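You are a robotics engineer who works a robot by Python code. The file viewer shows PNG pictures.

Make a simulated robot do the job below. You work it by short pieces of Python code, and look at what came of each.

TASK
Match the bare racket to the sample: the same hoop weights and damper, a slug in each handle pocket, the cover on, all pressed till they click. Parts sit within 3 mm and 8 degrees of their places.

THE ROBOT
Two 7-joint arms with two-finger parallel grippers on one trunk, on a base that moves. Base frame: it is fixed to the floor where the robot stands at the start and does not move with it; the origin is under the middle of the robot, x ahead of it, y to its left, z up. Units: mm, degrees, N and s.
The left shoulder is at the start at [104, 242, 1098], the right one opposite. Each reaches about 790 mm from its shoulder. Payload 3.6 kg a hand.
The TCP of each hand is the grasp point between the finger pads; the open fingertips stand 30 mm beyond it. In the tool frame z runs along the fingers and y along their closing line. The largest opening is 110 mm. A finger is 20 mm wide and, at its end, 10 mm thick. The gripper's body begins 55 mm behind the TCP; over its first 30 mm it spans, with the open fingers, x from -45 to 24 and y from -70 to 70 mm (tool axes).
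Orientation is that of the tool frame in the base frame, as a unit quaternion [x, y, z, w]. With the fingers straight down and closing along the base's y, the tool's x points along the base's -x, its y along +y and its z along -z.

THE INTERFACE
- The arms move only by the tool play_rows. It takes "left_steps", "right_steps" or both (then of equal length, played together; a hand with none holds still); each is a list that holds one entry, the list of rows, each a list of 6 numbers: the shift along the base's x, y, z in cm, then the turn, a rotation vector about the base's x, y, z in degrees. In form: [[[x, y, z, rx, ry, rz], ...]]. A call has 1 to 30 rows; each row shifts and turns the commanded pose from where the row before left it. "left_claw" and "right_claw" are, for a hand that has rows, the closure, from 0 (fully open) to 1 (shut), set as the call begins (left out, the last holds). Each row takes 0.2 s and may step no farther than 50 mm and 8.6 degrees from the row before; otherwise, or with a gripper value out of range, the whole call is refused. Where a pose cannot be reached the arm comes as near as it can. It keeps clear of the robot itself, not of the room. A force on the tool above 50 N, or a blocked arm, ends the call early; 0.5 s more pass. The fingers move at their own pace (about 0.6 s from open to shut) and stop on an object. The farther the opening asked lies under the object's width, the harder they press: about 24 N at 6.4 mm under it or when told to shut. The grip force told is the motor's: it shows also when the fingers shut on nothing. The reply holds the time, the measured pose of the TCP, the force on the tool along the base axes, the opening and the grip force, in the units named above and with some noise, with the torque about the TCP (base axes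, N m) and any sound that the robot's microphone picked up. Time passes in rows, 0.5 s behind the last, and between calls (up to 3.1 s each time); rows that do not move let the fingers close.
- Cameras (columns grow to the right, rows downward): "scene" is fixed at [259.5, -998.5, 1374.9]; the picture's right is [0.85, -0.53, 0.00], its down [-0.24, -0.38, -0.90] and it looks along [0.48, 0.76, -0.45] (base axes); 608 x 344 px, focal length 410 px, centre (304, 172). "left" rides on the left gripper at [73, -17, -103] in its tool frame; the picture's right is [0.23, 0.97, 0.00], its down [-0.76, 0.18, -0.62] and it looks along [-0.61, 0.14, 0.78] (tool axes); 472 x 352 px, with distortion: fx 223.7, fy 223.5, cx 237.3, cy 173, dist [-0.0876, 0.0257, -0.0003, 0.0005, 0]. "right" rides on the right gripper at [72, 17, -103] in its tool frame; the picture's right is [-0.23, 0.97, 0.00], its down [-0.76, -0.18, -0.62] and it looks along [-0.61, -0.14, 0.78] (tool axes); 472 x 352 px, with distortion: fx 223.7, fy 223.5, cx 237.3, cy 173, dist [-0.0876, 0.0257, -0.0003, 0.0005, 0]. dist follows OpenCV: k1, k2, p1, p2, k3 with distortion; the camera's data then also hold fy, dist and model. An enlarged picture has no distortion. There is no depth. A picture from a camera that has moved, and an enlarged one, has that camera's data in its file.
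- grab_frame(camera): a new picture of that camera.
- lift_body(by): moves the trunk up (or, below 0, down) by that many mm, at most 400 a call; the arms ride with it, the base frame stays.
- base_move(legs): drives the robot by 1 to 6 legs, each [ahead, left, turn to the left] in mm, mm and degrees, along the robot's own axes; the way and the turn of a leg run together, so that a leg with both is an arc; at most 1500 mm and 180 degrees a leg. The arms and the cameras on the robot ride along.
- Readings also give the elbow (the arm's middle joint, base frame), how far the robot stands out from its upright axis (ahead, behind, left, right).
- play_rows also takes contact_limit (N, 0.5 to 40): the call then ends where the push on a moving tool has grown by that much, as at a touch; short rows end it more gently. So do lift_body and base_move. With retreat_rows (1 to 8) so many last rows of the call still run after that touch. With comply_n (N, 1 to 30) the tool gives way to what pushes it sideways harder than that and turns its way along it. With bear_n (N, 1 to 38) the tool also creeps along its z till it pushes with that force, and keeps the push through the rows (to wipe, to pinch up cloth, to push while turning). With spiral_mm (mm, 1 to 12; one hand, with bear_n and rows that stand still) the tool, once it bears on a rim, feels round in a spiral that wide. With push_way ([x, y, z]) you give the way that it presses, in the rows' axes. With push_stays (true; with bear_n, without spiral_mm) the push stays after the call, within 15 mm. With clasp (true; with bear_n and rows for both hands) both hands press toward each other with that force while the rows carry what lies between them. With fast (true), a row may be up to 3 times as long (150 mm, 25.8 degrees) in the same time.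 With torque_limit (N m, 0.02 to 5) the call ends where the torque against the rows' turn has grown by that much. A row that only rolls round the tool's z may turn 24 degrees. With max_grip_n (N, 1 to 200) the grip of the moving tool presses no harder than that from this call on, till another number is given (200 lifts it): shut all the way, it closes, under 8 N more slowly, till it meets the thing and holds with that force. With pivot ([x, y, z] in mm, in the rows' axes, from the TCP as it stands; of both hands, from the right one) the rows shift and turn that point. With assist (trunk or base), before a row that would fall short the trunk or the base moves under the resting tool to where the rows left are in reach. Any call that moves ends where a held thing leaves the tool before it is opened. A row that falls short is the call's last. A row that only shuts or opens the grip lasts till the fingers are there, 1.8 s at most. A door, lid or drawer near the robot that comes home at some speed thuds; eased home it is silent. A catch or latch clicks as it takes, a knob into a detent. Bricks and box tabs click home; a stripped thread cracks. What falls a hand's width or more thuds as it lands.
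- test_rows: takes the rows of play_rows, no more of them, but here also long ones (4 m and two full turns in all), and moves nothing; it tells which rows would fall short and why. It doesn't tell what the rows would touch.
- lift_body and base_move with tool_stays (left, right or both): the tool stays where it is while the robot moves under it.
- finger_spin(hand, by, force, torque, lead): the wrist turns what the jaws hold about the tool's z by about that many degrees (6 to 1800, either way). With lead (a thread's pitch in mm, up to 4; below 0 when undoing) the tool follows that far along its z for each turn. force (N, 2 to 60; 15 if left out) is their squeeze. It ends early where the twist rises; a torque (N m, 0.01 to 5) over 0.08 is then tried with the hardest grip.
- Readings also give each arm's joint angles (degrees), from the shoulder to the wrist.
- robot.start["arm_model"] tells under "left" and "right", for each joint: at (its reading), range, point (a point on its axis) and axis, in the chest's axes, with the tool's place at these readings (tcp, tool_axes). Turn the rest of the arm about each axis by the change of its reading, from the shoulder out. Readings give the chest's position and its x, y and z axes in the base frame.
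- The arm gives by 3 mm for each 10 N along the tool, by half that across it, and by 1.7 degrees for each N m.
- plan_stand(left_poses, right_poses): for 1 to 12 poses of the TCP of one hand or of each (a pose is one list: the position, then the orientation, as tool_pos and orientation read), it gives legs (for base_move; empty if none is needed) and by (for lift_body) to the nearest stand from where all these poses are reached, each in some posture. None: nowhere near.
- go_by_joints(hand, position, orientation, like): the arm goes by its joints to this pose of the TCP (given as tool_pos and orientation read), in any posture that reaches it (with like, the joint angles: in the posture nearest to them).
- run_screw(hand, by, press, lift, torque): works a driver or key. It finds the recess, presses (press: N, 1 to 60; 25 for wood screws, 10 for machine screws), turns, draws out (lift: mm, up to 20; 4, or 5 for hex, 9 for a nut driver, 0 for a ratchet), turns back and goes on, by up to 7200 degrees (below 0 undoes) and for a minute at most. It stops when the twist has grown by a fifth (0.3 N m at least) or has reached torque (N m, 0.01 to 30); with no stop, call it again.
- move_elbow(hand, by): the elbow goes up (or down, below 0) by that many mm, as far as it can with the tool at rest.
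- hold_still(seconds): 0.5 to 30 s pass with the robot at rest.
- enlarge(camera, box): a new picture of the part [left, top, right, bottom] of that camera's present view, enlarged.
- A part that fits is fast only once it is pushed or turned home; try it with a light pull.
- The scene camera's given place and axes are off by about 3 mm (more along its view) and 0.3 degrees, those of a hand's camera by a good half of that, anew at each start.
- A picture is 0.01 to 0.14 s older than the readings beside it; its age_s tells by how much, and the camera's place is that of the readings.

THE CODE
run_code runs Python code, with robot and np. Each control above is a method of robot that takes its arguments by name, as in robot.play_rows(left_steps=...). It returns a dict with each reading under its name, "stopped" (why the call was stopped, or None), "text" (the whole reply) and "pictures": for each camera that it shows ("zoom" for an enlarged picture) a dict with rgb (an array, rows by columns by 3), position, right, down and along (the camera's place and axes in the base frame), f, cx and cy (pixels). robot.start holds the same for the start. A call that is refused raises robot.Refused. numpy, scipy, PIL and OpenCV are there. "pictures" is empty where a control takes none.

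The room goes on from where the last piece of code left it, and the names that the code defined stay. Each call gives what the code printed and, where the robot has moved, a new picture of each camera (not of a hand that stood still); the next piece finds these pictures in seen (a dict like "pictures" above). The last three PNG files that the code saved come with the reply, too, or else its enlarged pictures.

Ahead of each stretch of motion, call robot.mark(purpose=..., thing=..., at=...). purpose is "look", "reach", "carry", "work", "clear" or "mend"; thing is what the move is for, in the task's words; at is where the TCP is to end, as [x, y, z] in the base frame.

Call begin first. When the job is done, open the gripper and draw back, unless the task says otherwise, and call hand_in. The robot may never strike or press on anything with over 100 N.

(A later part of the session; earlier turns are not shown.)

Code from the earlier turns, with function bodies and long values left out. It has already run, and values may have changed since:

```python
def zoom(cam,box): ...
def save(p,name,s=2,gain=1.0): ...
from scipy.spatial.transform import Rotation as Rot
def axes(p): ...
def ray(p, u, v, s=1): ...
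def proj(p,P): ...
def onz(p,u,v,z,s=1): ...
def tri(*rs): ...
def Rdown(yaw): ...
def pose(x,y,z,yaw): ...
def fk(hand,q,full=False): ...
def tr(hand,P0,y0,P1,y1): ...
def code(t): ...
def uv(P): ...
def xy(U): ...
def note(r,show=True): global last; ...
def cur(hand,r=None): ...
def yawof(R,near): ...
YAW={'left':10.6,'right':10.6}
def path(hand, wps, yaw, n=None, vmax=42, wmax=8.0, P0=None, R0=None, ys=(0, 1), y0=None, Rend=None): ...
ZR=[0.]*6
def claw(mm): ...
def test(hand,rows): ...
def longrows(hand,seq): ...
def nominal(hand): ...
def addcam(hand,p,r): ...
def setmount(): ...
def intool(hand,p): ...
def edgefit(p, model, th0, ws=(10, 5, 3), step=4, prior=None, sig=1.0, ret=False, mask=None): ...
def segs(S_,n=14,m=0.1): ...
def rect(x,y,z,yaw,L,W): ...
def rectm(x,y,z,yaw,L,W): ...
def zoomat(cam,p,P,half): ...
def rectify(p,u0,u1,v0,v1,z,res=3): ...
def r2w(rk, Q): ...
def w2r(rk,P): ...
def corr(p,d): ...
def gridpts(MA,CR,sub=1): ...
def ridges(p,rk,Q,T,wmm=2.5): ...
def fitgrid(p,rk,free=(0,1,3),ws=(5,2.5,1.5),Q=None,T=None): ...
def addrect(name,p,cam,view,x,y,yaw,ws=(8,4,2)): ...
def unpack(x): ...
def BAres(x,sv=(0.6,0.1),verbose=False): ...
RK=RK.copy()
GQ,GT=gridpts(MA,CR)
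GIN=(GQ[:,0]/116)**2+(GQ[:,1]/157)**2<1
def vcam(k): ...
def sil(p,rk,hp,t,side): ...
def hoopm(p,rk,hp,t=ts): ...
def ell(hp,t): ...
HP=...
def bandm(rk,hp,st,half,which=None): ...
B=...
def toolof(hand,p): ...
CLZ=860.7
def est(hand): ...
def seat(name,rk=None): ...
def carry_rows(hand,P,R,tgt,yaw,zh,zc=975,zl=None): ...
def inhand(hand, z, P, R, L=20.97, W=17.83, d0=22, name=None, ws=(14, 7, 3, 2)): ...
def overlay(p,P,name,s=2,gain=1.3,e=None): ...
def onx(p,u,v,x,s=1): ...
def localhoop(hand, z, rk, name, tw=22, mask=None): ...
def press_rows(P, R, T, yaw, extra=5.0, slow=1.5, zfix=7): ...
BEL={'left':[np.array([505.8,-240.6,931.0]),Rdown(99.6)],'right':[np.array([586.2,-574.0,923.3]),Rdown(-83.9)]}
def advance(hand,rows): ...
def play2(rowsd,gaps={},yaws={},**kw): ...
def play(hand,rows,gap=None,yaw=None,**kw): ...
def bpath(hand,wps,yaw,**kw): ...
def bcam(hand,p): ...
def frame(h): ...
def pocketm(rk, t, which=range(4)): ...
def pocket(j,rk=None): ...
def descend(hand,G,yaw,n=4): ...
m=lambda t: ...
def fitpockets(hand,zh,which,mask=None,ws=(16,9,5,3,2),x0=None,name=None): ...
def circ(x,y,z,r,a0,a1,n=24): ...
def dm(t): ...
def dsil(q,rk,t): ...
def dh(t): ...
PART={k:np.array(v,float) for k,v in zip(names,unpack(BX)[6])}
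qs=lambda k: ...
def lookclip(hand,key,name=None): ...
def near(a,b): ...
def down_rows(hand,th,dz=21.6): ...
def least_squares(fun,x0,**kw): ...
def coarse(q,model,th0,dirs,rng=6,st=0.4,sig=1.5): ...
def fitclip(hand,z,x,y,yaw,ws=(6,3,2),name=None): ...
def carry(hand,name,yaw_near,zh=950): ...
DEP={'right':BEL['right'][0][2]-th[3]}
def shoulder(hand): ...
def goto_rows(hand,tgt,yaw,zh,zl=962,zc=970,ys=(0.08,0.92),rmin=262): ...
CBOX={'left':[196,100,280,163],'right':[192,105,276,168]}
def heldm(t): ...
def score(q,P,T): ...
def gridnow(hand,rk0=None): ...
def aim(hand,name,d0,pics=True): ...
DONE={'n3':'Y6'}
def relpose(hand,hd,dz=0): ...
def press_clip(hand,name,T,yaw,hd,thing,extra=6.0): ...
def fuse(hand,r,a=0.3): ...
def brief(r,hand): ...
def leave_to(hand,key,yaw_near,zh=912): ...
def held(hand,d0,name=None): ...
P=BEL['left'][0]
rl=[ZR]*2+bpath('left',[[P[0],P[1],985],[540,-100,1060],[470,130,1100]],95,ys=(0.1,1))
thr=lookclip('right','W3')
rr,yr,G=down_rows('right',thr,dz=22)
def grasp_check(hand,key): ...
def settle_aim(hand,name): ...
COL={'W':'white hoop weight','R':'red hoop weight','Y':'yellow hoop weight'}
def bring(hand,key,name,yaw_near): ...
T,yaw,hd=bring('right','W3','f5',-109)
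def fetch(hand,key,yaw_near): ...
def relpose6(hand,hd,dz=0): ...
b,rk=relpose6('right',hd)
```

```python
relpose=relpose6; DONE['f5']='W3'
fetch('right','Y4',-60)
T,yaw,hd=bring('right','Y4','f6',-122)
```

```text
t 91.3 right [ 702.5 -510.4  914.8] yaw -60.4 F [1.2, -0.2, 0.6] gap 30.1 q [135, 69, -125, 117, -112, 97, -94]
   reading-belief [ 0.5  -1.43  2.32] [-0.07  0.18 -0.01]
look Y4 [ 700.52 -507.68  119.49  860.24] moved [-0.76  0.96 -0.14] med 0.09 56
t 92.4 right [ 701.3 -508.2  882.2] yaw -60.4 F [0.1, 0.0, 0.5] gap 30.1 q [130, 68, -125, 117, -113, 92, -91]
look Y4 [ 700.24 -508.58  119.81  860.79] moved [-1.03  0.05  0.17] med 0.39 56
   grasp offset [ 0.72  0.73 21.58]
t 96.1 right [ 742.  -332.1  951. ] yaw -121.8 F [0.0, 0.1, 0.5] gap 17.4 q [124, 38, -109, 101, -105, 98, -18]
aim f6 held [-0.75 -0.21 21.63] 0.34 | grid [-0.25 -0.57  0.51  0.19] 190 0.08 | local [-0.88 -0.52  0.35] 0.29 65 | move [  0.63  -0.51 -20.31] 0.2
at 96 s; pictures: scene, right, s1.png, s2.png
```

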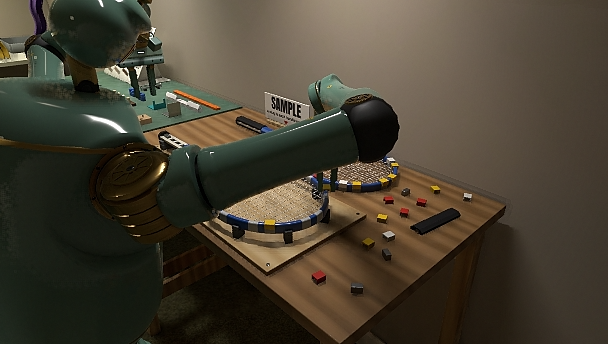

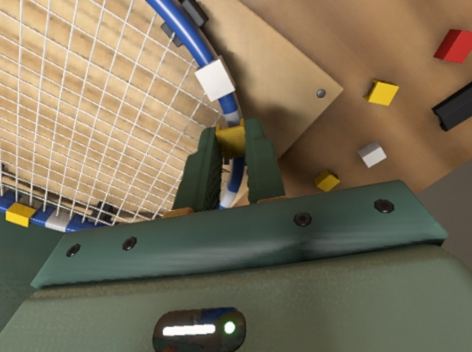

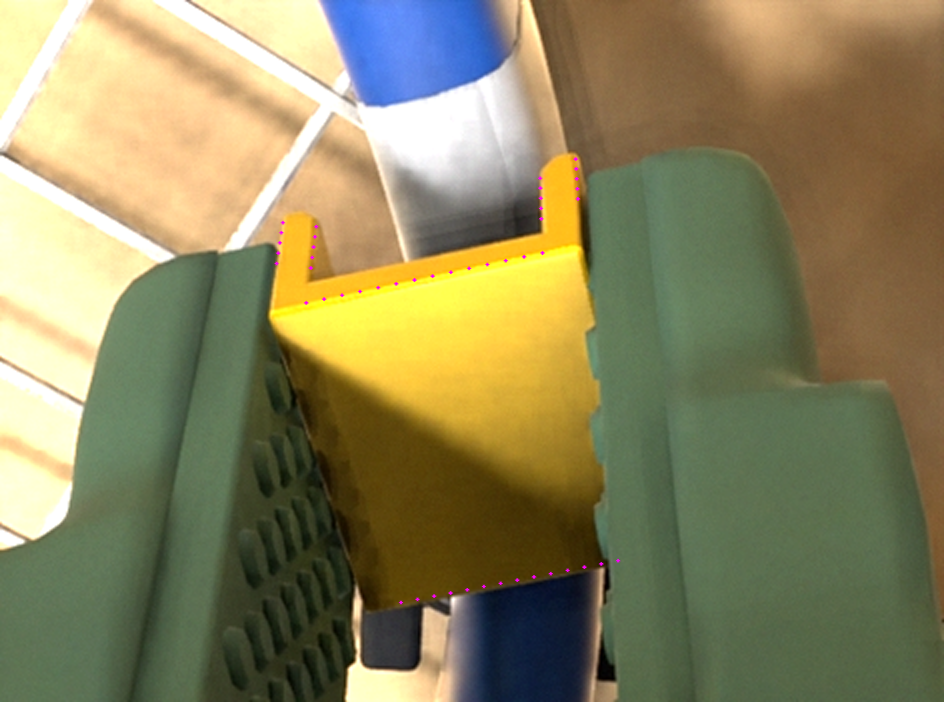

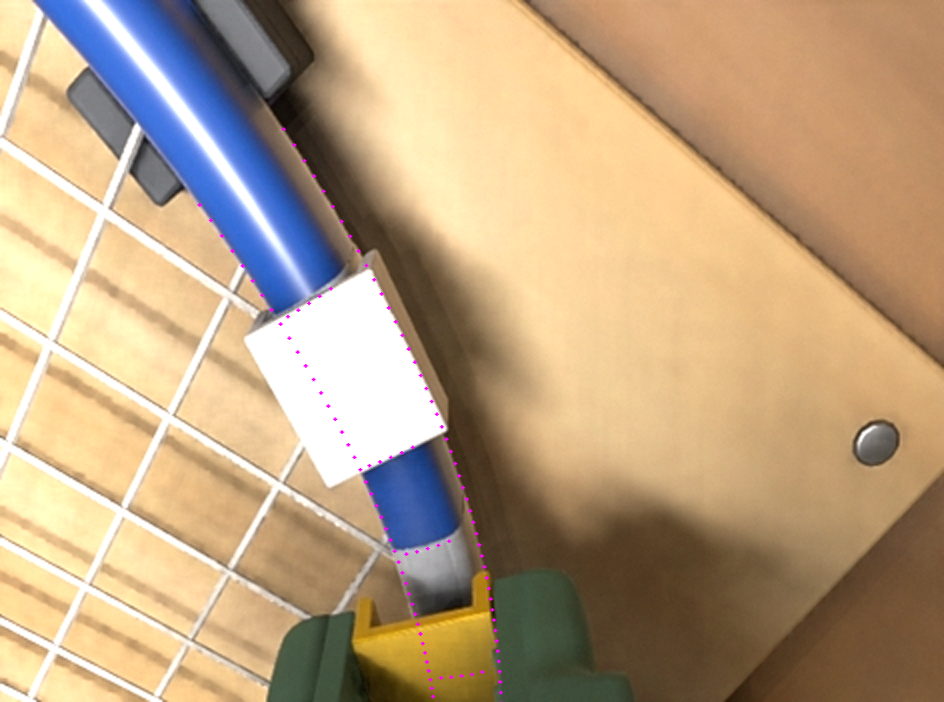

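```python
def localhoop(hand,z,rk,name,tw=22,mask=None):
    q=bcam(hand,z); t0=B[int(name[1])-1]*(1 if name[0]=='f' else -1)
    Sp,Sy=seat(name,rk); c,s=np.cos(np.radians(Sy)),np.sin(np.radians(Sy))
    t_=np.radians(t0+np.arange(-tw,tw+.1,0.6))
    a=hoopm(q,rk,HP,t_); b=bandm(rk,HP,B[:7],B[7])
    k=np.linalg.norm(b[0]-Sp,axis=1)<55; P=np.vstack([a[0],b[0][k]]);T=np.vstack([a[1],b[1][k]])
    N=ell(HP,t_)[2]; N=r2w(rk,N)-r2w(rk,N*0); W=np.vstack([N,-N,np.zeros((k.sum(),3))])
    keep=np.ones(len(P),bool)
    for d in DONE: keep&=np.linalg.norm(P[:,:2]-seat(d,rk)[0][:2],axis=1)>16
    P,T,W=P[keep],T[keep],W[keep]
    m=lambda t:(P+np.array([c*t[0]-s*t[1],s*t[0]+c*t[1],0])+W*t[2],T)
    th,i=edgefit(q,m,[0,0,0.3],ws=(4,2.5,2),prior=lambda t:(t-[0,0,0.3])/0.7,mask=mask)
    return th,i,m,q
T,yaw,hd=settle_aim('right','f6')
press_clip('right','f6',T,yaw,hd,COL['Y']); DONE['f6']='Y4'
fetch('right','Y3',-169)
T,yaw,hd=bring('right','Y3','f7',-158)
```

```text
aim f6 held [-0.75 -0.21 21.63] 0.33 | grid [-0.25 -0.57  0.5   0.18] 190 0.08 | local [-0.28 -0.37  0.38] 0.20 37 | move [  0.75  -0.09 -20.31] 0.2
t 98.6 right [ 742.5 -333.7  929.9] yaw -121.7 F [-0.3, -3.4, 15.1] gap 17.4 q [122, 38, -109, 101, -107, 95, -16]
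   >> heard: snap
   tilt [-0.31  0.54] 0.063   seated [-0.58 -0.63  2.04]
t 99.5 right [ 742.7 -332.4  929.8] yaw -121.7 F [0.1, -0.5, -1.2] gap 17.4 q [122, 38, -109, 102, -107, 96, -16]
   tilt [-0.25  0.16] 0.075   after pull [-0.53 -0.62  2.17] rose on the hoop by 0.13 Fz -1.2
t 102.3 right [ 752.1 -474.9  911.9] yaw -168.9 F [-0.2, 0.7, -0.6] gap 29.9 q [123, 59, -113, 105, -112, 98, 13]
look Y3 [ 752.87 -476.2    11.18  861.39] moved [ 0.08 -0.4  -0.09] med 0.12 45
t 103.4 right [ 752.1 -475.   885.5] yaw -168.6 F [0.5, -0.2, -0.5] gap 29.9 q [119, 59, -113, 105, -113, 94, 15]
   reading-belief [-0.51  1.09  1.62] [-0.3  -0.26  0.21]
look Y3 [ 752.61 -476.32   11.15  860.66] moved [-0.18 -0.53 -0.12] med 0.25 54
   grasp offset [ 0.1   0.45 22.87]
t 105.9 right [ 686.4 -381.1  950.6] yaw -158.7 F [0.3, 0.0, 0.6] gap 17.0 q [125, 50, -107, 118, -110, 101, 23]
aim f7 held [ 0.31 -0.19 22.85] 0.63 | grid [-0.93 -0.61  0.97  0.35] 176 0.08 | local [-0.03 -0.04  0.26] 0.26 70 | move [ -0.45  -0.71 -18.68] 0.4
at 106 s; pictures: scene, right, s1.png, s2.png
```

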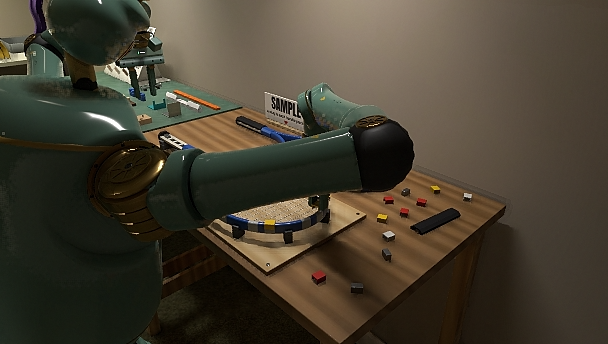

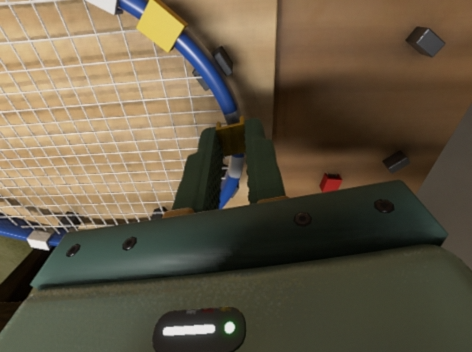

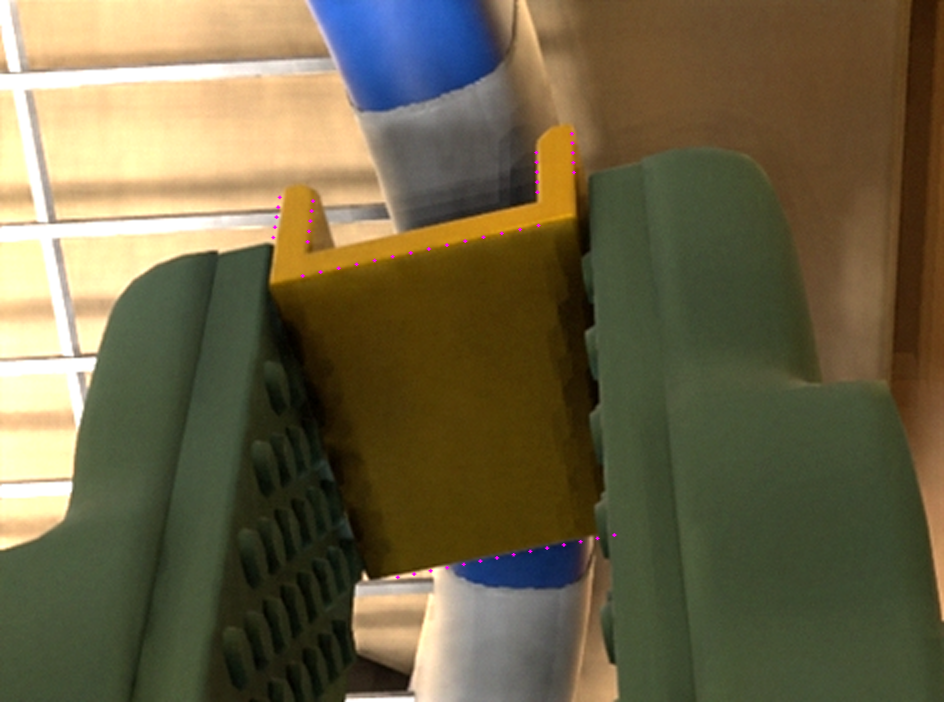

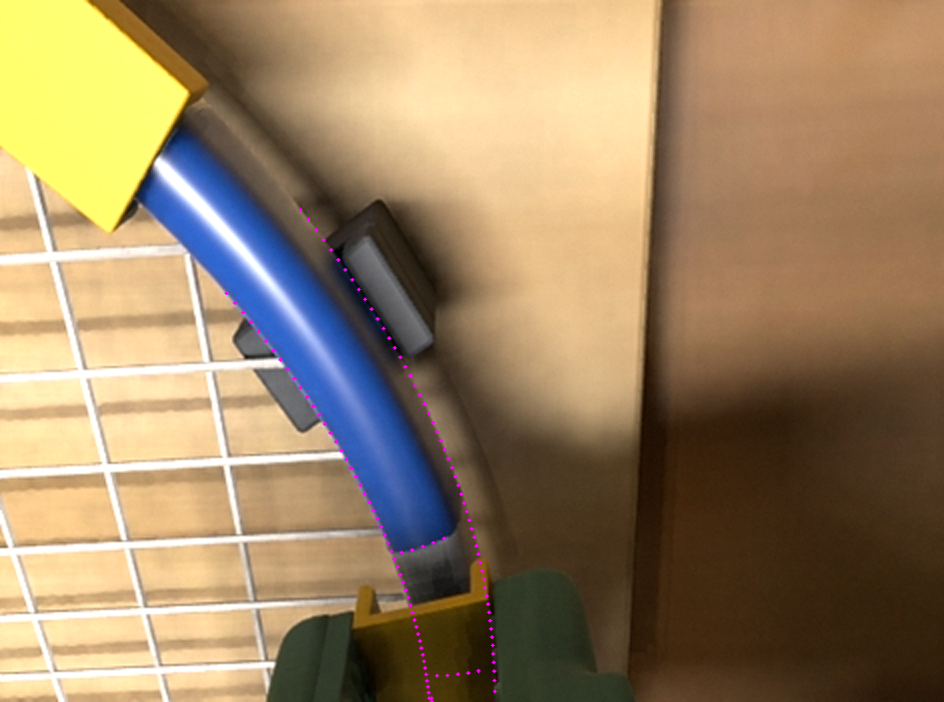

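```python
press_clip('right','f7',T,yaw,hd,COL['Y']); DONE['f7']='Y3'
fetch('right','Y2',-234)
T,yaw,hd=bring('right','Y2','n7',-179)
```

```text
t 108.4 right [ 684.  -382.6  931.5] yaw -158.2 F [0.0, -1.4, 16.3] gap 17.0 q [122, 51, -108, 118, -111, 98, 24]
   >> heard: snap
   tilt [-0.17  0.22] 0.071   seated [-0.02  0.27  3.17]
t 109.1 right [ 684.3 -382.5  931.6] yaw -158.2 F [-0.5, -0.1, -1.7] gap 17.0 q [122, 50, -107, 118, -111, 99, 24]
   tilt [-0.13  0.  ] 0.064   after pull [0.02 0.2  3.35] rose on the hoop by 0.17 Fz -1.7
t 112.9 right [ 843.3 -417.9  912.3] yaw -233.7 F [0.0, 0.3, -0.6] gap 30.3 q [112, 41, -103, 77, -113, 101, 68]
look Y2 [ 842.6  -416.59  125.85  859.6 ] moved [-1.24  1.41 -0.2 ] med 0.14 56
t 114.0 right [ 843.1 -416.9  882.6] yaw -234.3 F [-0.2, 0.0, 0.4] gap 30.3 q [109, 40, -103, 77, -114, 98, 70]
look Y2 [ 842.01 -417.7   125.96  860.08] moved [-1.84  0.29 -0.09] med 0.18 53
   grasp offset [ 0.6   0.79 22.2 ]
t 117.2 right [ 646.4 -389.1  951.3] yaw -179.3 F [-0.9, 0.4, -0.3] gap 17.1 q [124, 54, -104, 127, -111, 103, 48]
aim n7 held [ 0.82 -0.24 21.88] 0.38 | grid [ 0.09 -0.73 -0.11  0.07] 158 0.10 | local [-0.15 -0.1   0.33] 0.25 34 | move [ -0.12  -1.02 -20.53] 0.1
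at 117 s; pictures: scene, right, s1.png, s2.png
```

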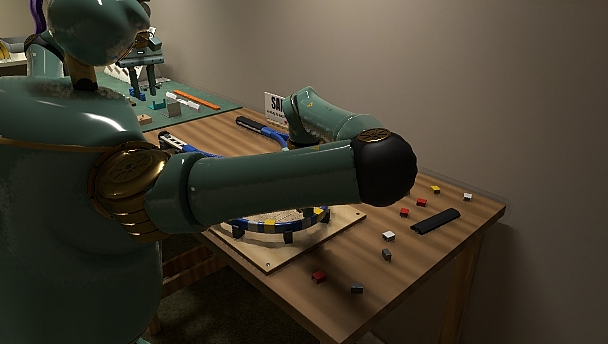

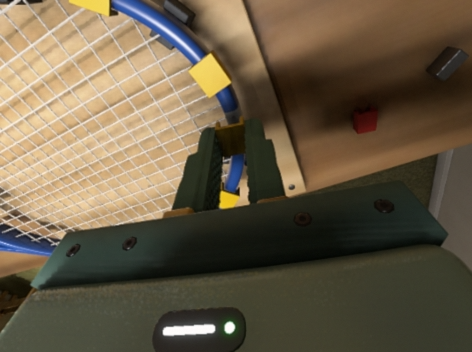

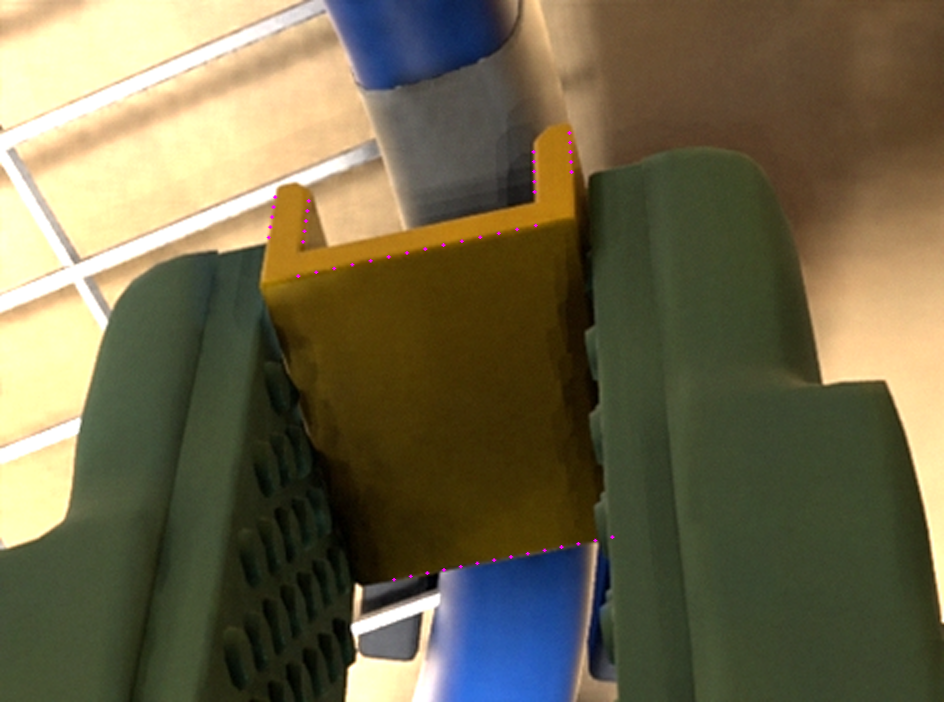

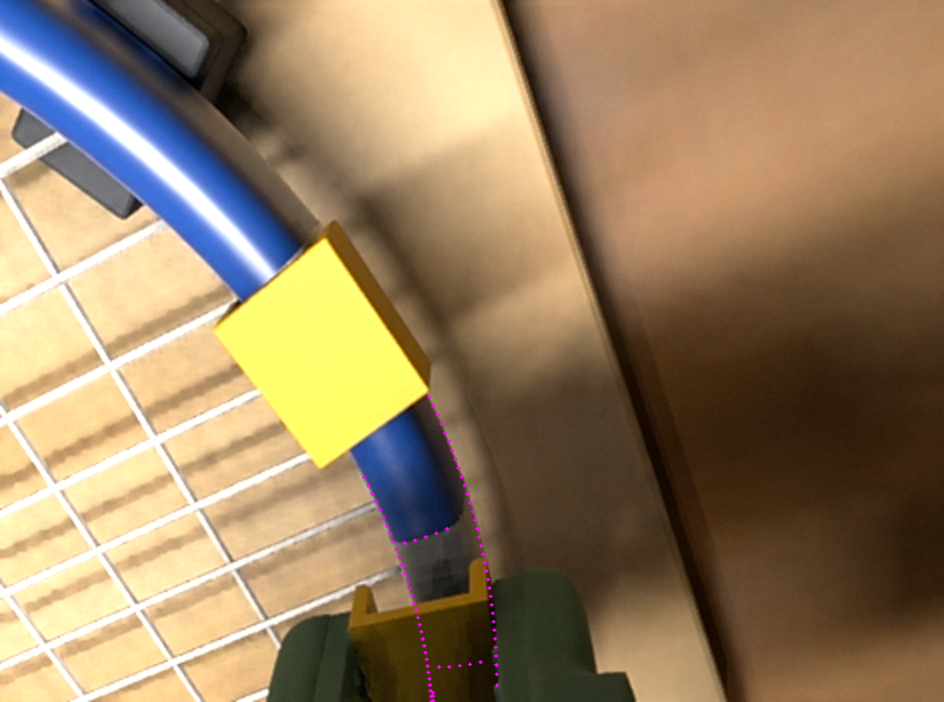

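```python
press_clip('right','n7',T,yaw,hd,COL['Y']); DONE['n7']='Y2'
seq=[([646,-389,970],-179),([808,-479,970],-182),([808,-479,882],-182),([808,-479,970],-182),([551.4,-341.5,970],-229),([551.4,-341.5,922],-229),([551.4,-341.5,970],-229),([620,-420,970],-200),([605,-508,970],-176),([605,-508,882],-176),([605,-508,970],-176),([600,-380,970],-210),([514.5,-276.5,970],-251),([514.5,-276.5,922],-251)]
t=test('right',longrows('right',seq)); print(t)
if t.startswith('every'):
    fetch('right','W2',-182)
    T,yaw,hd=bring('right','W2','n5',-229)
```

```text
t 119.7 right [ 647.7 -390.4  927.6] yaw -179.2 F [-1.6, -2.0, 15.4] gap 17.1 q [121, 55, -105, 127, -114, 100, 50]
   >> heard: snap
   reading-belief [-0.23  0.33 -2.21] [ 0.19 -0.22 -0.08]
   tilt [-0.41  0.27] 0.053   seated [-0.7   0.53  1.45]
t 120.6 right [ 647.6 -391.2  933.4] yaw -179.2 F [-0.7, 1.7, -2.8] gap 17.1 q [121, 55, -105, 127, -113, 101, 50]
   reading-belief [-0.27 -1.33  2.46] [ 0.17  0.15 -0.06]
   tilt [-0.54  0.53] 0.067   after pull [-0.76  0.48  1.55] rose on the hoop by 0.10 Fz -2.8
every row is in reach
t 123.4 right [ 809.7 -478.7  914. ] yaw -181.4 F [0.2, -0.4, 0.5] gap 30.3 q [118, 52, -110, 89, -111, 99, 16]
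   reading-belief [2.24 0.17 2.2 ] [-0.02 -0.09  0.22]
look W2 [ 809.56 -480.3   178.22  866.  ] moved [ 1.45 -1.42 -0.2 ] med 0.26 52
t 124.5 right [ 809.5 -479.2  885.4] yaw -181.9 F [-0.1, 0.2, 0.3] gap 30.3 q [114, 52, -109, 89, -112, 95, 19]
look W2 [ 808.78 -479.15  178.36  862.32] moved [ 0.67 -0.27 -0.06] med 0.16 51
   grasp offset [ 0.84 -1.09 22.91]
t 127.9 right [ 548.9 -341.3  951.2] yaw -228.9 F [-1.0, -0.2, 0.2] gap 17.3 q [118, 45, -93, 142, -111, 104, 123]
   reading-belief [-2.35 -0.06  1.13] [-0.02  0.1  -0.07]
aim n5 held [-2.88 -0.08 23.72] 0.14 | grid [ 1.18 -0.86  0.46  0.3 ] 163 0.08 | local [0.04 0.1  0.11] 0.30 37 | move [  4.29  -3.5  -18.41] 0.3
t 128.8 right [ 554.2 -345.1  946.1] yaw -228.8 F [-0.3, -0.4, -0.2] gap 17.3 q [118, 46, -94, 142, -112, 104, 122]
aim n5 held [-2.88 -0.22 23.72] 0.13 | grid [-0.41 -1.31  0.64  0.45] 148 0.07 | local [0.32 0.38 0.33] 0.37 23 | move [ -1.49  -0.68 -13.17] 0.2
at 129 s; pictures: scene, right, s1.png, s2.png
```

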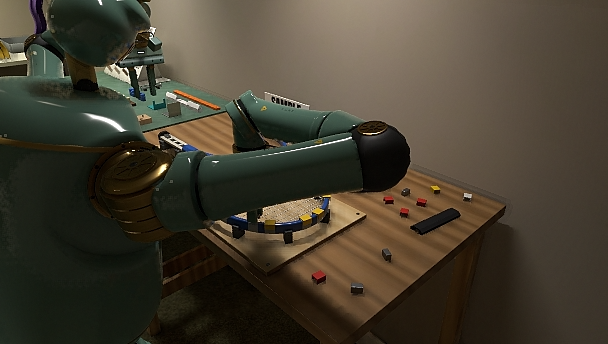

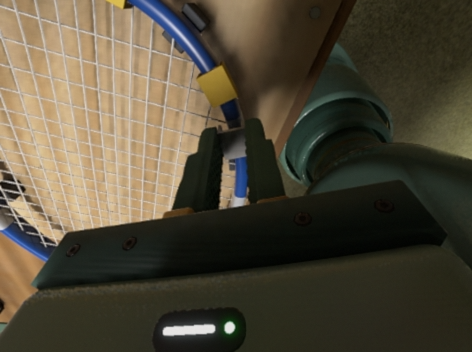

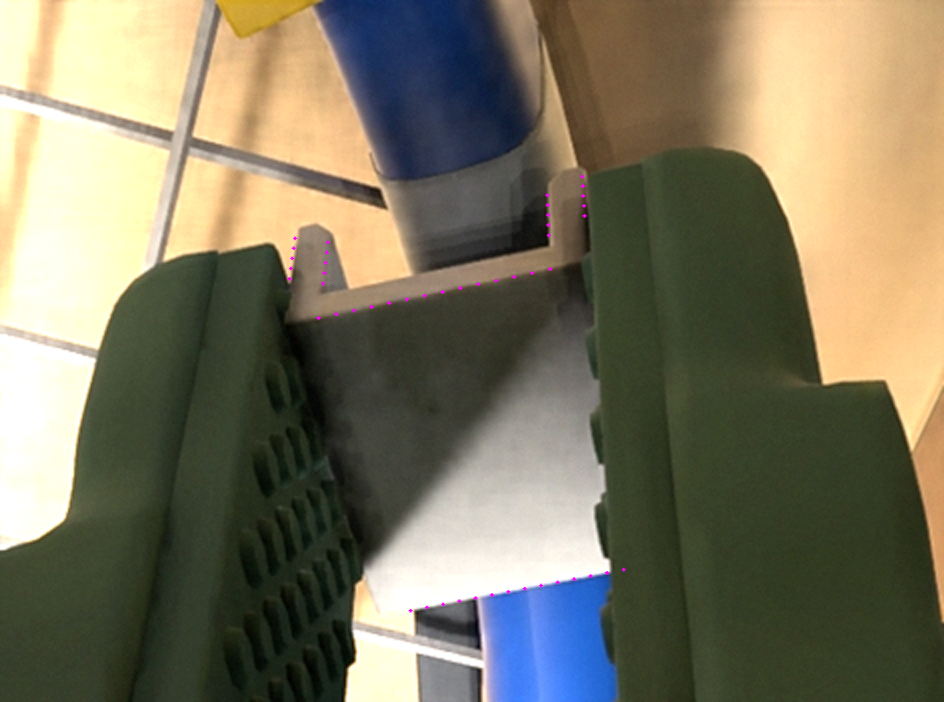

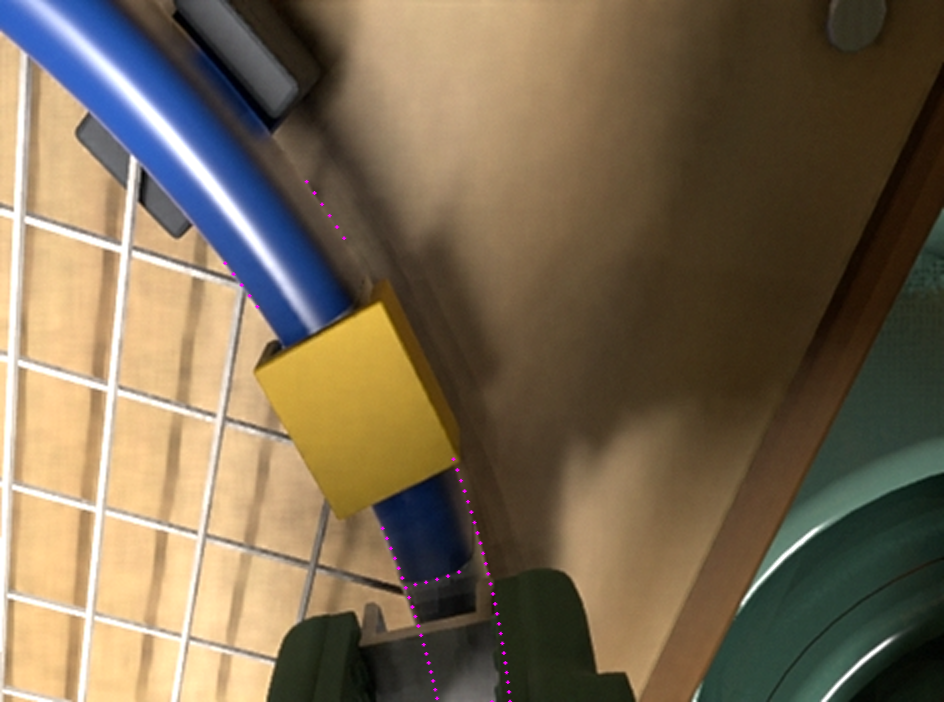

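```python
def fitclip(hand,z,x,y,yaw,ws=(6,3,2),name=None):
    q=bcam(hand,z); m=lambda t:rectm(t[0],t[1],t[3],t[2],20.97,17.83)
    t0=coarse(q,m,[x,y,yaw,CLZ],None)
    th,i=edgefit(q,m,t0,ws=ws,prior=lambda t:[(t[3]-CLZ)/0.5,(t[0]-t0[0])/3,(t[1]-t0[1])/3,(t[2]-t0[2])/5])
    if abs(th[3]-CLZ)>1.8:
        print('   size odd',th); m2=lambda t:m(np.r_[t,CLZ]); t,i=edgefit(q,m2,t0[:3],ws=(3,2),prior=lambda t:(t-t0[:3])/3); th=np.r_[t,CLZ]
    if name: overlay(q,m(th)[0],name)
    return th,i
press_clip('right','n5',T,yaw,hd,COL['W']); DONE['n5']='W2'
save(zoom('right',[170,80,300,178]),'s3.png',gain=2)
fetch('right','R4',-176)
T,yaw,hd=bring('right','R4','n4',-251)
```

```text
t 131.2 right [ 554.4 -345.6  932.1] yaw -228.3 F [2.4, -0.2, 19.3] gap 17.3 q [116, 46, -96, 142, -115, 103, 123]
   >> heard: snap
   reading-belief [ 0.07 -0.39 -2.05] [ 0.26 -0.27  0.  ]
   tilt [-0.33  0.19] 0.066   seated [0.04 0.16 2.72]
t 132.0 right [ 554.5 -345.5  932.2] yaw -228.4 F [0.0, 3.4, -1.6] gap 17.3 q [116, 46, -96, 142, -114, 103, 123]
   tilt [-0.26  0.01] 0.067   after pull [0.09 0.15 2.72] rose on the hoop by 0.00 Fz -1.6
t 135.0 right [ 605.5 -507.7  913.4] yaw -176.2 F [-0.6, -0.2, -0.1] gap 30.5 q [124, 83, -109, 138, -122, 107, 28]
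look R4 [ 602.85 -507.49    3.29  860.73] moved [-2.    0.38 -0.45] med 0.22 56
t 136.3 right [ 603.9 -507.3  881.8] yaw -176.3 F [0.1, -0.5, 0.6] gap 30.5 q [119, 82, -111, 139, -125, 102, 32]
look R4 [ 603.83 -508.      3.3   861.22] moved [-1.03 -0.14 -0.44] med 0.27 56
   grasp offset [-0.75  0.33 21.24]
t 140.1 right [ 513.9 -276.8  950.9] yaw -251.0 F [-0.2, 1.1, -0.4] gap 17.0 q [116, 28, -89, 139, -111, 104, 160]
aim n4 held [ 0.15 -0.24 21.5 ] 0.39 | grid [ 0.37 -0.88  0.92  0.05] 173 0.07 | local [0.04 0.28 0.35] 0.18 69 | move [  0.24  -1.04 -19.93] 0.0
at 140 s; pictures: scene, right, s3.png, s1.png, s2.png
```

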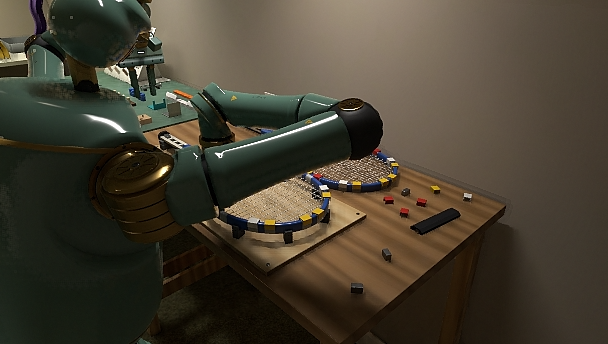

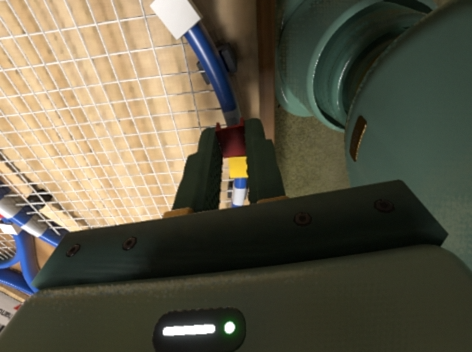

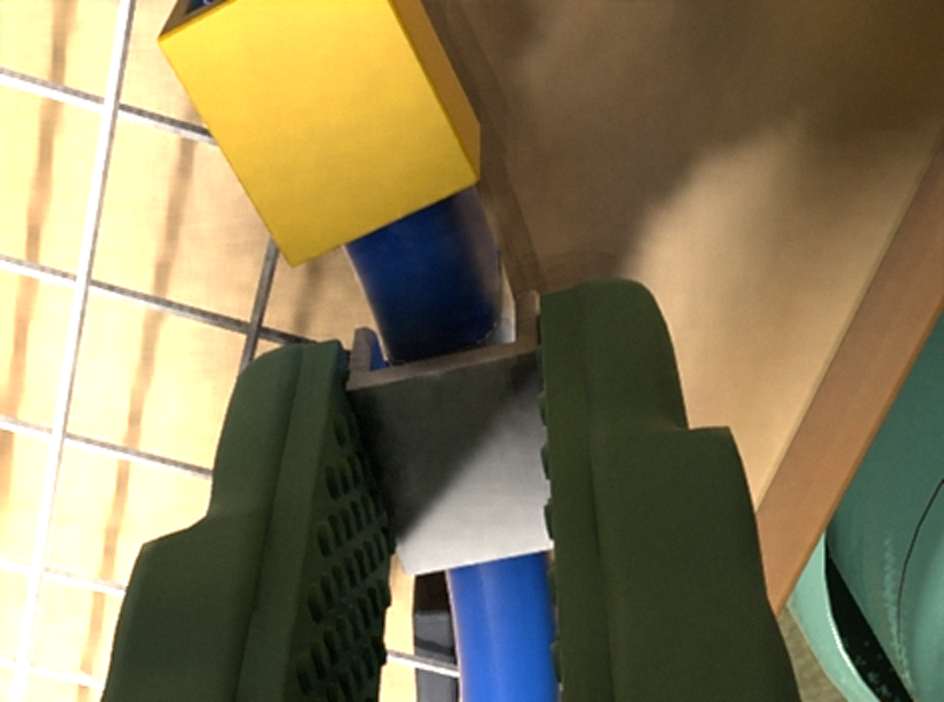

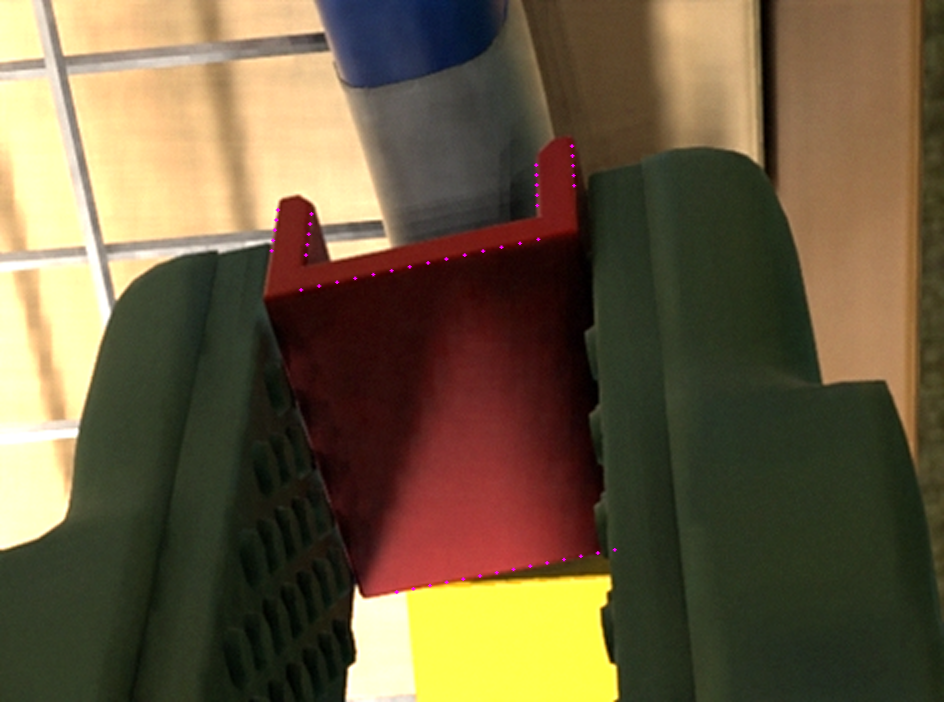

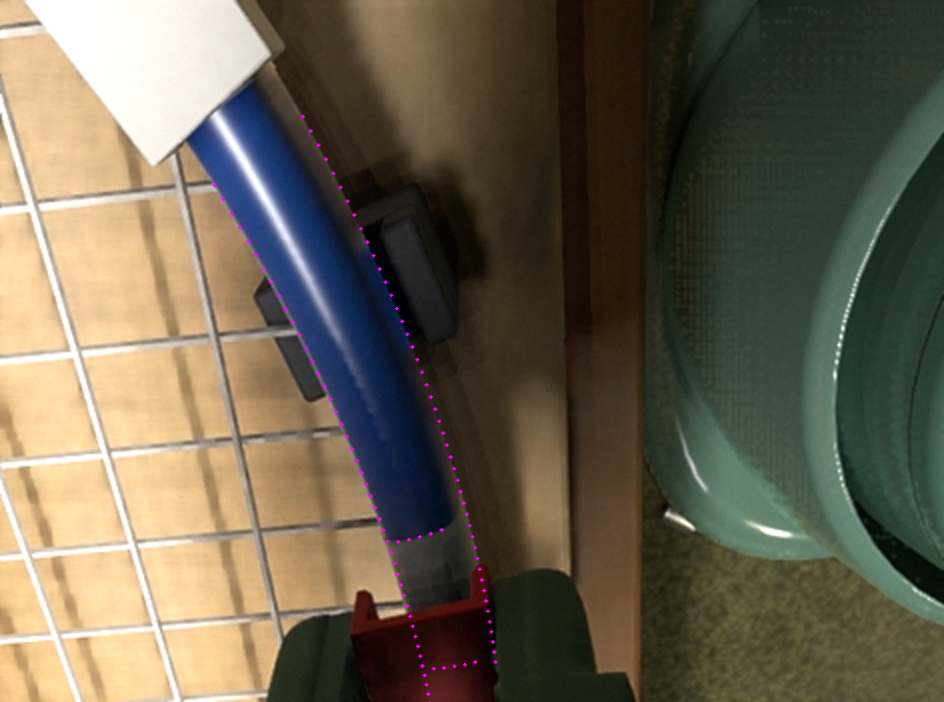

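```python
TR=[bcam('right',frame('right'))]
press_clip('right','n4',T,yaw,hd,COL['R']); DONE['n4']='R4'
fetch('right','R3',-143)
T,yaw,hd=bring('right','R3','n2',-89)
TR.append(bcam('right',frame('right')))
```

```text
t 142.8 right [ 513.8 -276.6  929.2] yaw -251.3 F [-0.9, -2.0, 15.4] gap 17.0 q [113, 28, -92, 140, -115, 103, 162]
   >> heard: snap
   reading-belief [-0.29 -0.06 -2.31] [ 0.02 -0.08 -0.17]
   tilt [-0.  -0.1] 0.049   seated [-0.    0.4   2.71]
t 143.6 right [ 516.1 -276.7  931.5] yaw -251.3 F [0.7, -0.2, -0.3] gap 17.0 q [114, 28, -92, 140, -114, 103, 161]
   >> heard: pop
   tilt [-0.07 -0.09] 0.062   after pull [0.48 0.45 4.2 ] rose on the hoop by 1.49 Fz -0.3
Traceback (most recent call last):
  File "code72", line 3, in <module>
    press_clip('right','n4',T,yaw,hd,COL['R']); DONE['n4']='R4'
    ~~~~~~~~~~^^^^^^^^^^^^^^^^^^^^^^^^^^^^^^^^
  File "code60", line 16, in press_clip
    if b[2]-a[2]>0.7: raise RuntimeError('pull may have freed it')
                      ^^^^^^^^^^^^^^^^^^^^^^^^^^^^^^^^^^^^^^^^^^^^
RuntimeError: pull may have freed it
at 144 s; pictures: scene, right
```

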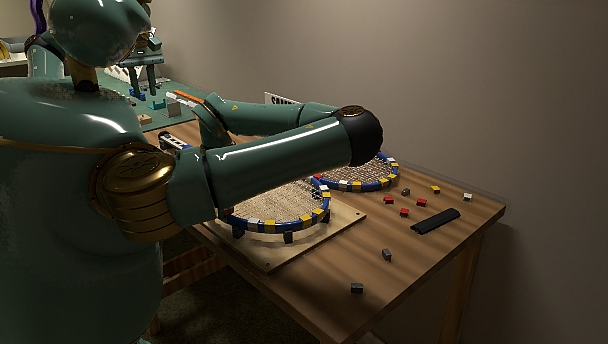

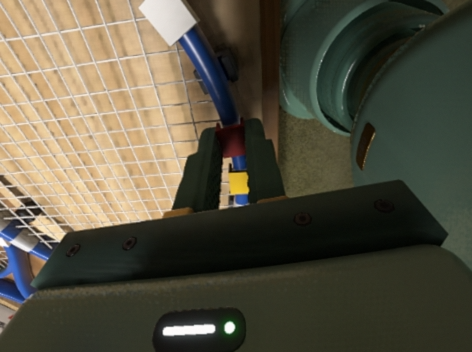

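```python
P=BEL['right'][0]
robot.mark(purpose='work',thing=COL['R'],at=[float(P[0]),float(P[1]),951])
play('right',bpath('right',[[P[0],P[1],952]],YAW['right'],n=4))
T,yaw,hd=settle_aim('right','n4')
press_clip('right','n4',T,yaw,hd,COL['R']); DONE['n4']='R4'
save(zoom('right',[170,80,300,178]),'s3.png',gain=2)
```

```text
t 144.7 right [ 515.  -277.2  954. ] yaw -251.3 F [0.4, 0.1, 0.1] gap 17.0 q [117, 28, -89, 139, -110, 104, 160]
aim n4 held [ 0.17 -0.26 21.5 ] 0.25 | grid [ 0.04 -0.93 -0.01  0.24] 179 0.08 | local [0.11 0.27 0.38] 0.17 71 | move [ -0.54  -0.21 -23.17] 0.2
t 147.3 right [ 514.1 -277.2  929.9] yaw -251.3 F [0.1, -0.1, 14.2] gap 17.0 q [114, 28, -92, 140, -114, 102, 162]
   >> heard: snap
   tilt [-0.07 -0.05] 0.050   seated [-0.01  0.38  2.7 ]
t 148.3 right [ 514.9 -277.4  929.8] yaw -251.2 F [0.0, 2.3, -2.2] gap 17.0 q [114, 28, -92, 140, -114, 102, 162]
   tilt [-0.22  0.07] 0.056   after pull [0.02 0.33 2.62] rose on the hoop by -0.07 Fz -2.2
at 148 s; pictures: scene, s1.png, s2.png, s3.png
```

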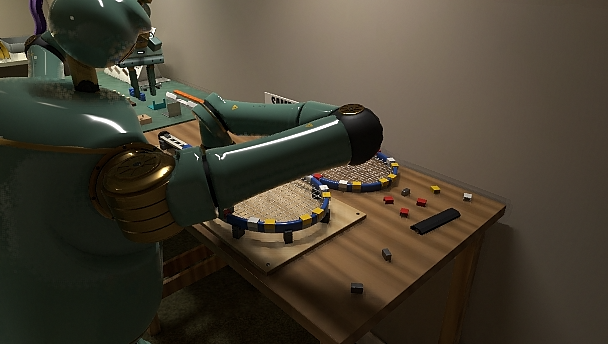

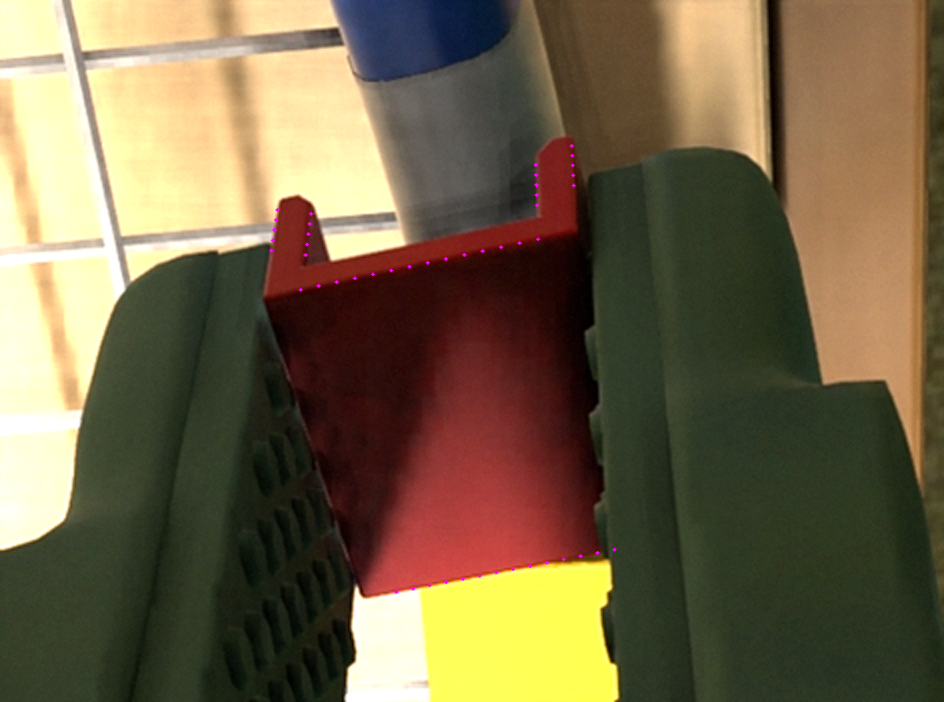

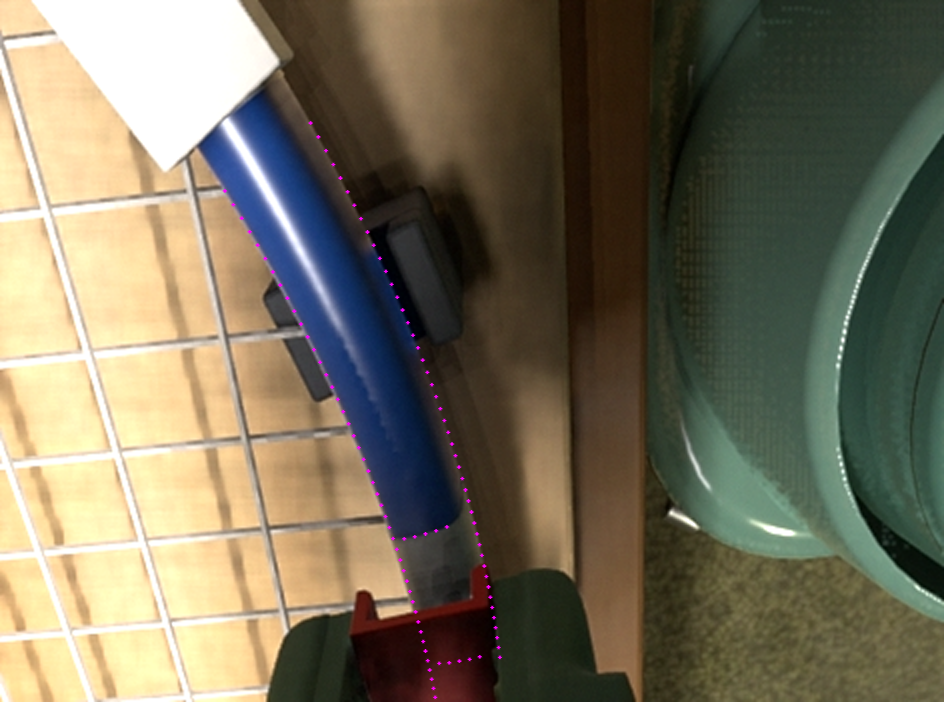

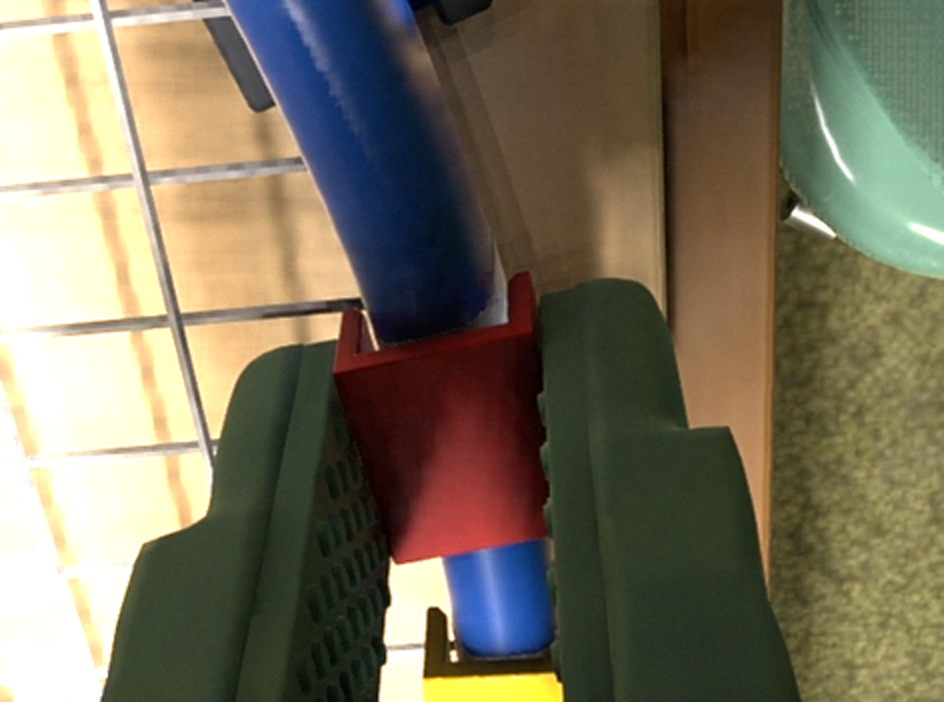

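```python
robot.mark(purpose='work',thing=COL['R'],at=[514.5,-277,932])
r=play('right',[[0,0,0.1,0,0,0],[0,0,0.07,0,0,0]])
b,rk=relpose('right',hd); print(b-w2r(RK,seat('n4')[0])[0],rk-RK)
def recheck(hand,name,yaw_near,thing):
    Sp,Sy=seat(name); yaw=near(Sy,yaw_near); P=BEL[hand][0]
    robot.mark(purpose='reach',thing=thing,at=[float(Sp[0]),float(Sp[1]),930])
    rows=[[0,0,-0.1,0,0,0],ZR]; BEL[hand][0]=P+[0,0,-1]
    rows+=goto_rows(hand,Sp,yaw,945,zl=953,zc=955,ys=(0.2,0.85))+[ZR]; BEL[hand][0]=P
    play(hand,rows,gap=28,yaw=yaw)
    rk,ig=gridnow(hand); Sp,Sy=seat(name,rk); q=bcam(hand,frame(hand)); z=zoomat(hand,q,Sp+[0,0,2.6],42); q=bcam(hand,z)
    m=lambda t:rectm(t[0],t[1],Sp[2]+2.6,t[2],20.97,17.83); t0=np.r_[Sp[:2],Sy]
    th,i=edgefit(q,m,t0,ws=(8,4,2),prior=lambda t:(t-t0)/2); overlay(q,m(th)[0],'s1.png',gain=1.8)
    print('   clip on',name,'off its seat by',w2r(rk,np.r_[th[:2],0])[0,:2]-w2r(rk,Sp)[0,:2],'%.1f deg'%(th[2]-Sy),'%.2f'%i['med'],rk-RK)
    if np.abs(th[:2]-Sp[:2]).max()>2: raise RuntimeError('look')
    yaw=near(th[2],yaw); G=np.r_[th[:2],Sp[2]+2.6+22]
    play(hand,bpath(hand,[G],yaw,n=3),yaw=yaw)
    a,rk0=relpose(hand,np.array([0,0,22.]))
    robot.mark(purpose='work',thing=thing,at=[float(v) for v in G])
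    r=play(hand,[ZR]*3+[[0,0,0.15,0,0,0]]*2,gap=0)
    b,rk=relpose(hand,np.array([0,0,22.])); print('\n   rose on the hoop by %.2f, racket lifted %.2f, Fz'%(b[2]-a[2],rk[2]-rk0[2]),r[hand+'_contact_force'][2])
    if b[2]-a[2]>0.9 or 'pop' in r['text']: raise RuntimeError('freed')
if 'pop' not in r['text']: recheck('right','n5',-229,COL['W'])
```

```text
t 148.8 right [ 514.3 -277.   931.9] yaw -251.2 F [-0.4, 3.0, -1.4] gap 17.0 q [114, 28, -92, 140, -114, 102, 162]
   tilt [-0.28  0.15] 0.058[0.05 0.34 2.62] [-0.12 -0.89  2.78  0.42]
t 150.6 right [ 553.  -341.6  945.5] yaw -228.8 F [0.1, 0.6, -0.6] gap 28.5 q [120, 45, -95, 142, -110, 102, 124]
   clip on n5 off its seat by [-0.06  0.2 ] 0.1 deg 0.42 [-0.7  -1.31  1.15  0.17]
t 151.7 right [ 550.6 -341.3  930.6] yaw -228.9 F [0.0, 0.6, 0.8] gap 28.5 q [118, 45, -97, 142, -113, 101, 125]
   tilt [-0.08 -0.1 ] 0.059t 153.4 right [ 551.4 -342.4  935.2] yaw -228.3 F [0.4, 0.7, 0.5] gap 17.2 q [118, 45, -96, 142, -112, 102, 124]
   >> heard: pop
   tilt [-0.04 -0.02] 0.059
   rose on the hoop by 4.01, racket lifted -0.69, Fz 0.5
Traceback (most recent call last):
  File "code74", line 23, in <module>
    if 'pop' not in r['text']: recheck('right','n5',-229,COL['W'])
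                               ~~~~~~~^^^^^^^^^^^^^^^^^^^^^^^^^^^^
  File "code74", line 22, in recheck
    if b[2]-a[2]>0.9 or 'pop' in r['text']: raise RuntimeError('freed')
                                            ^^^^^^^^^^^^^^^^^^^^^^^^^^^
RuntimeError: freed
at 153 s; pictures: scene, right, s1.png
```

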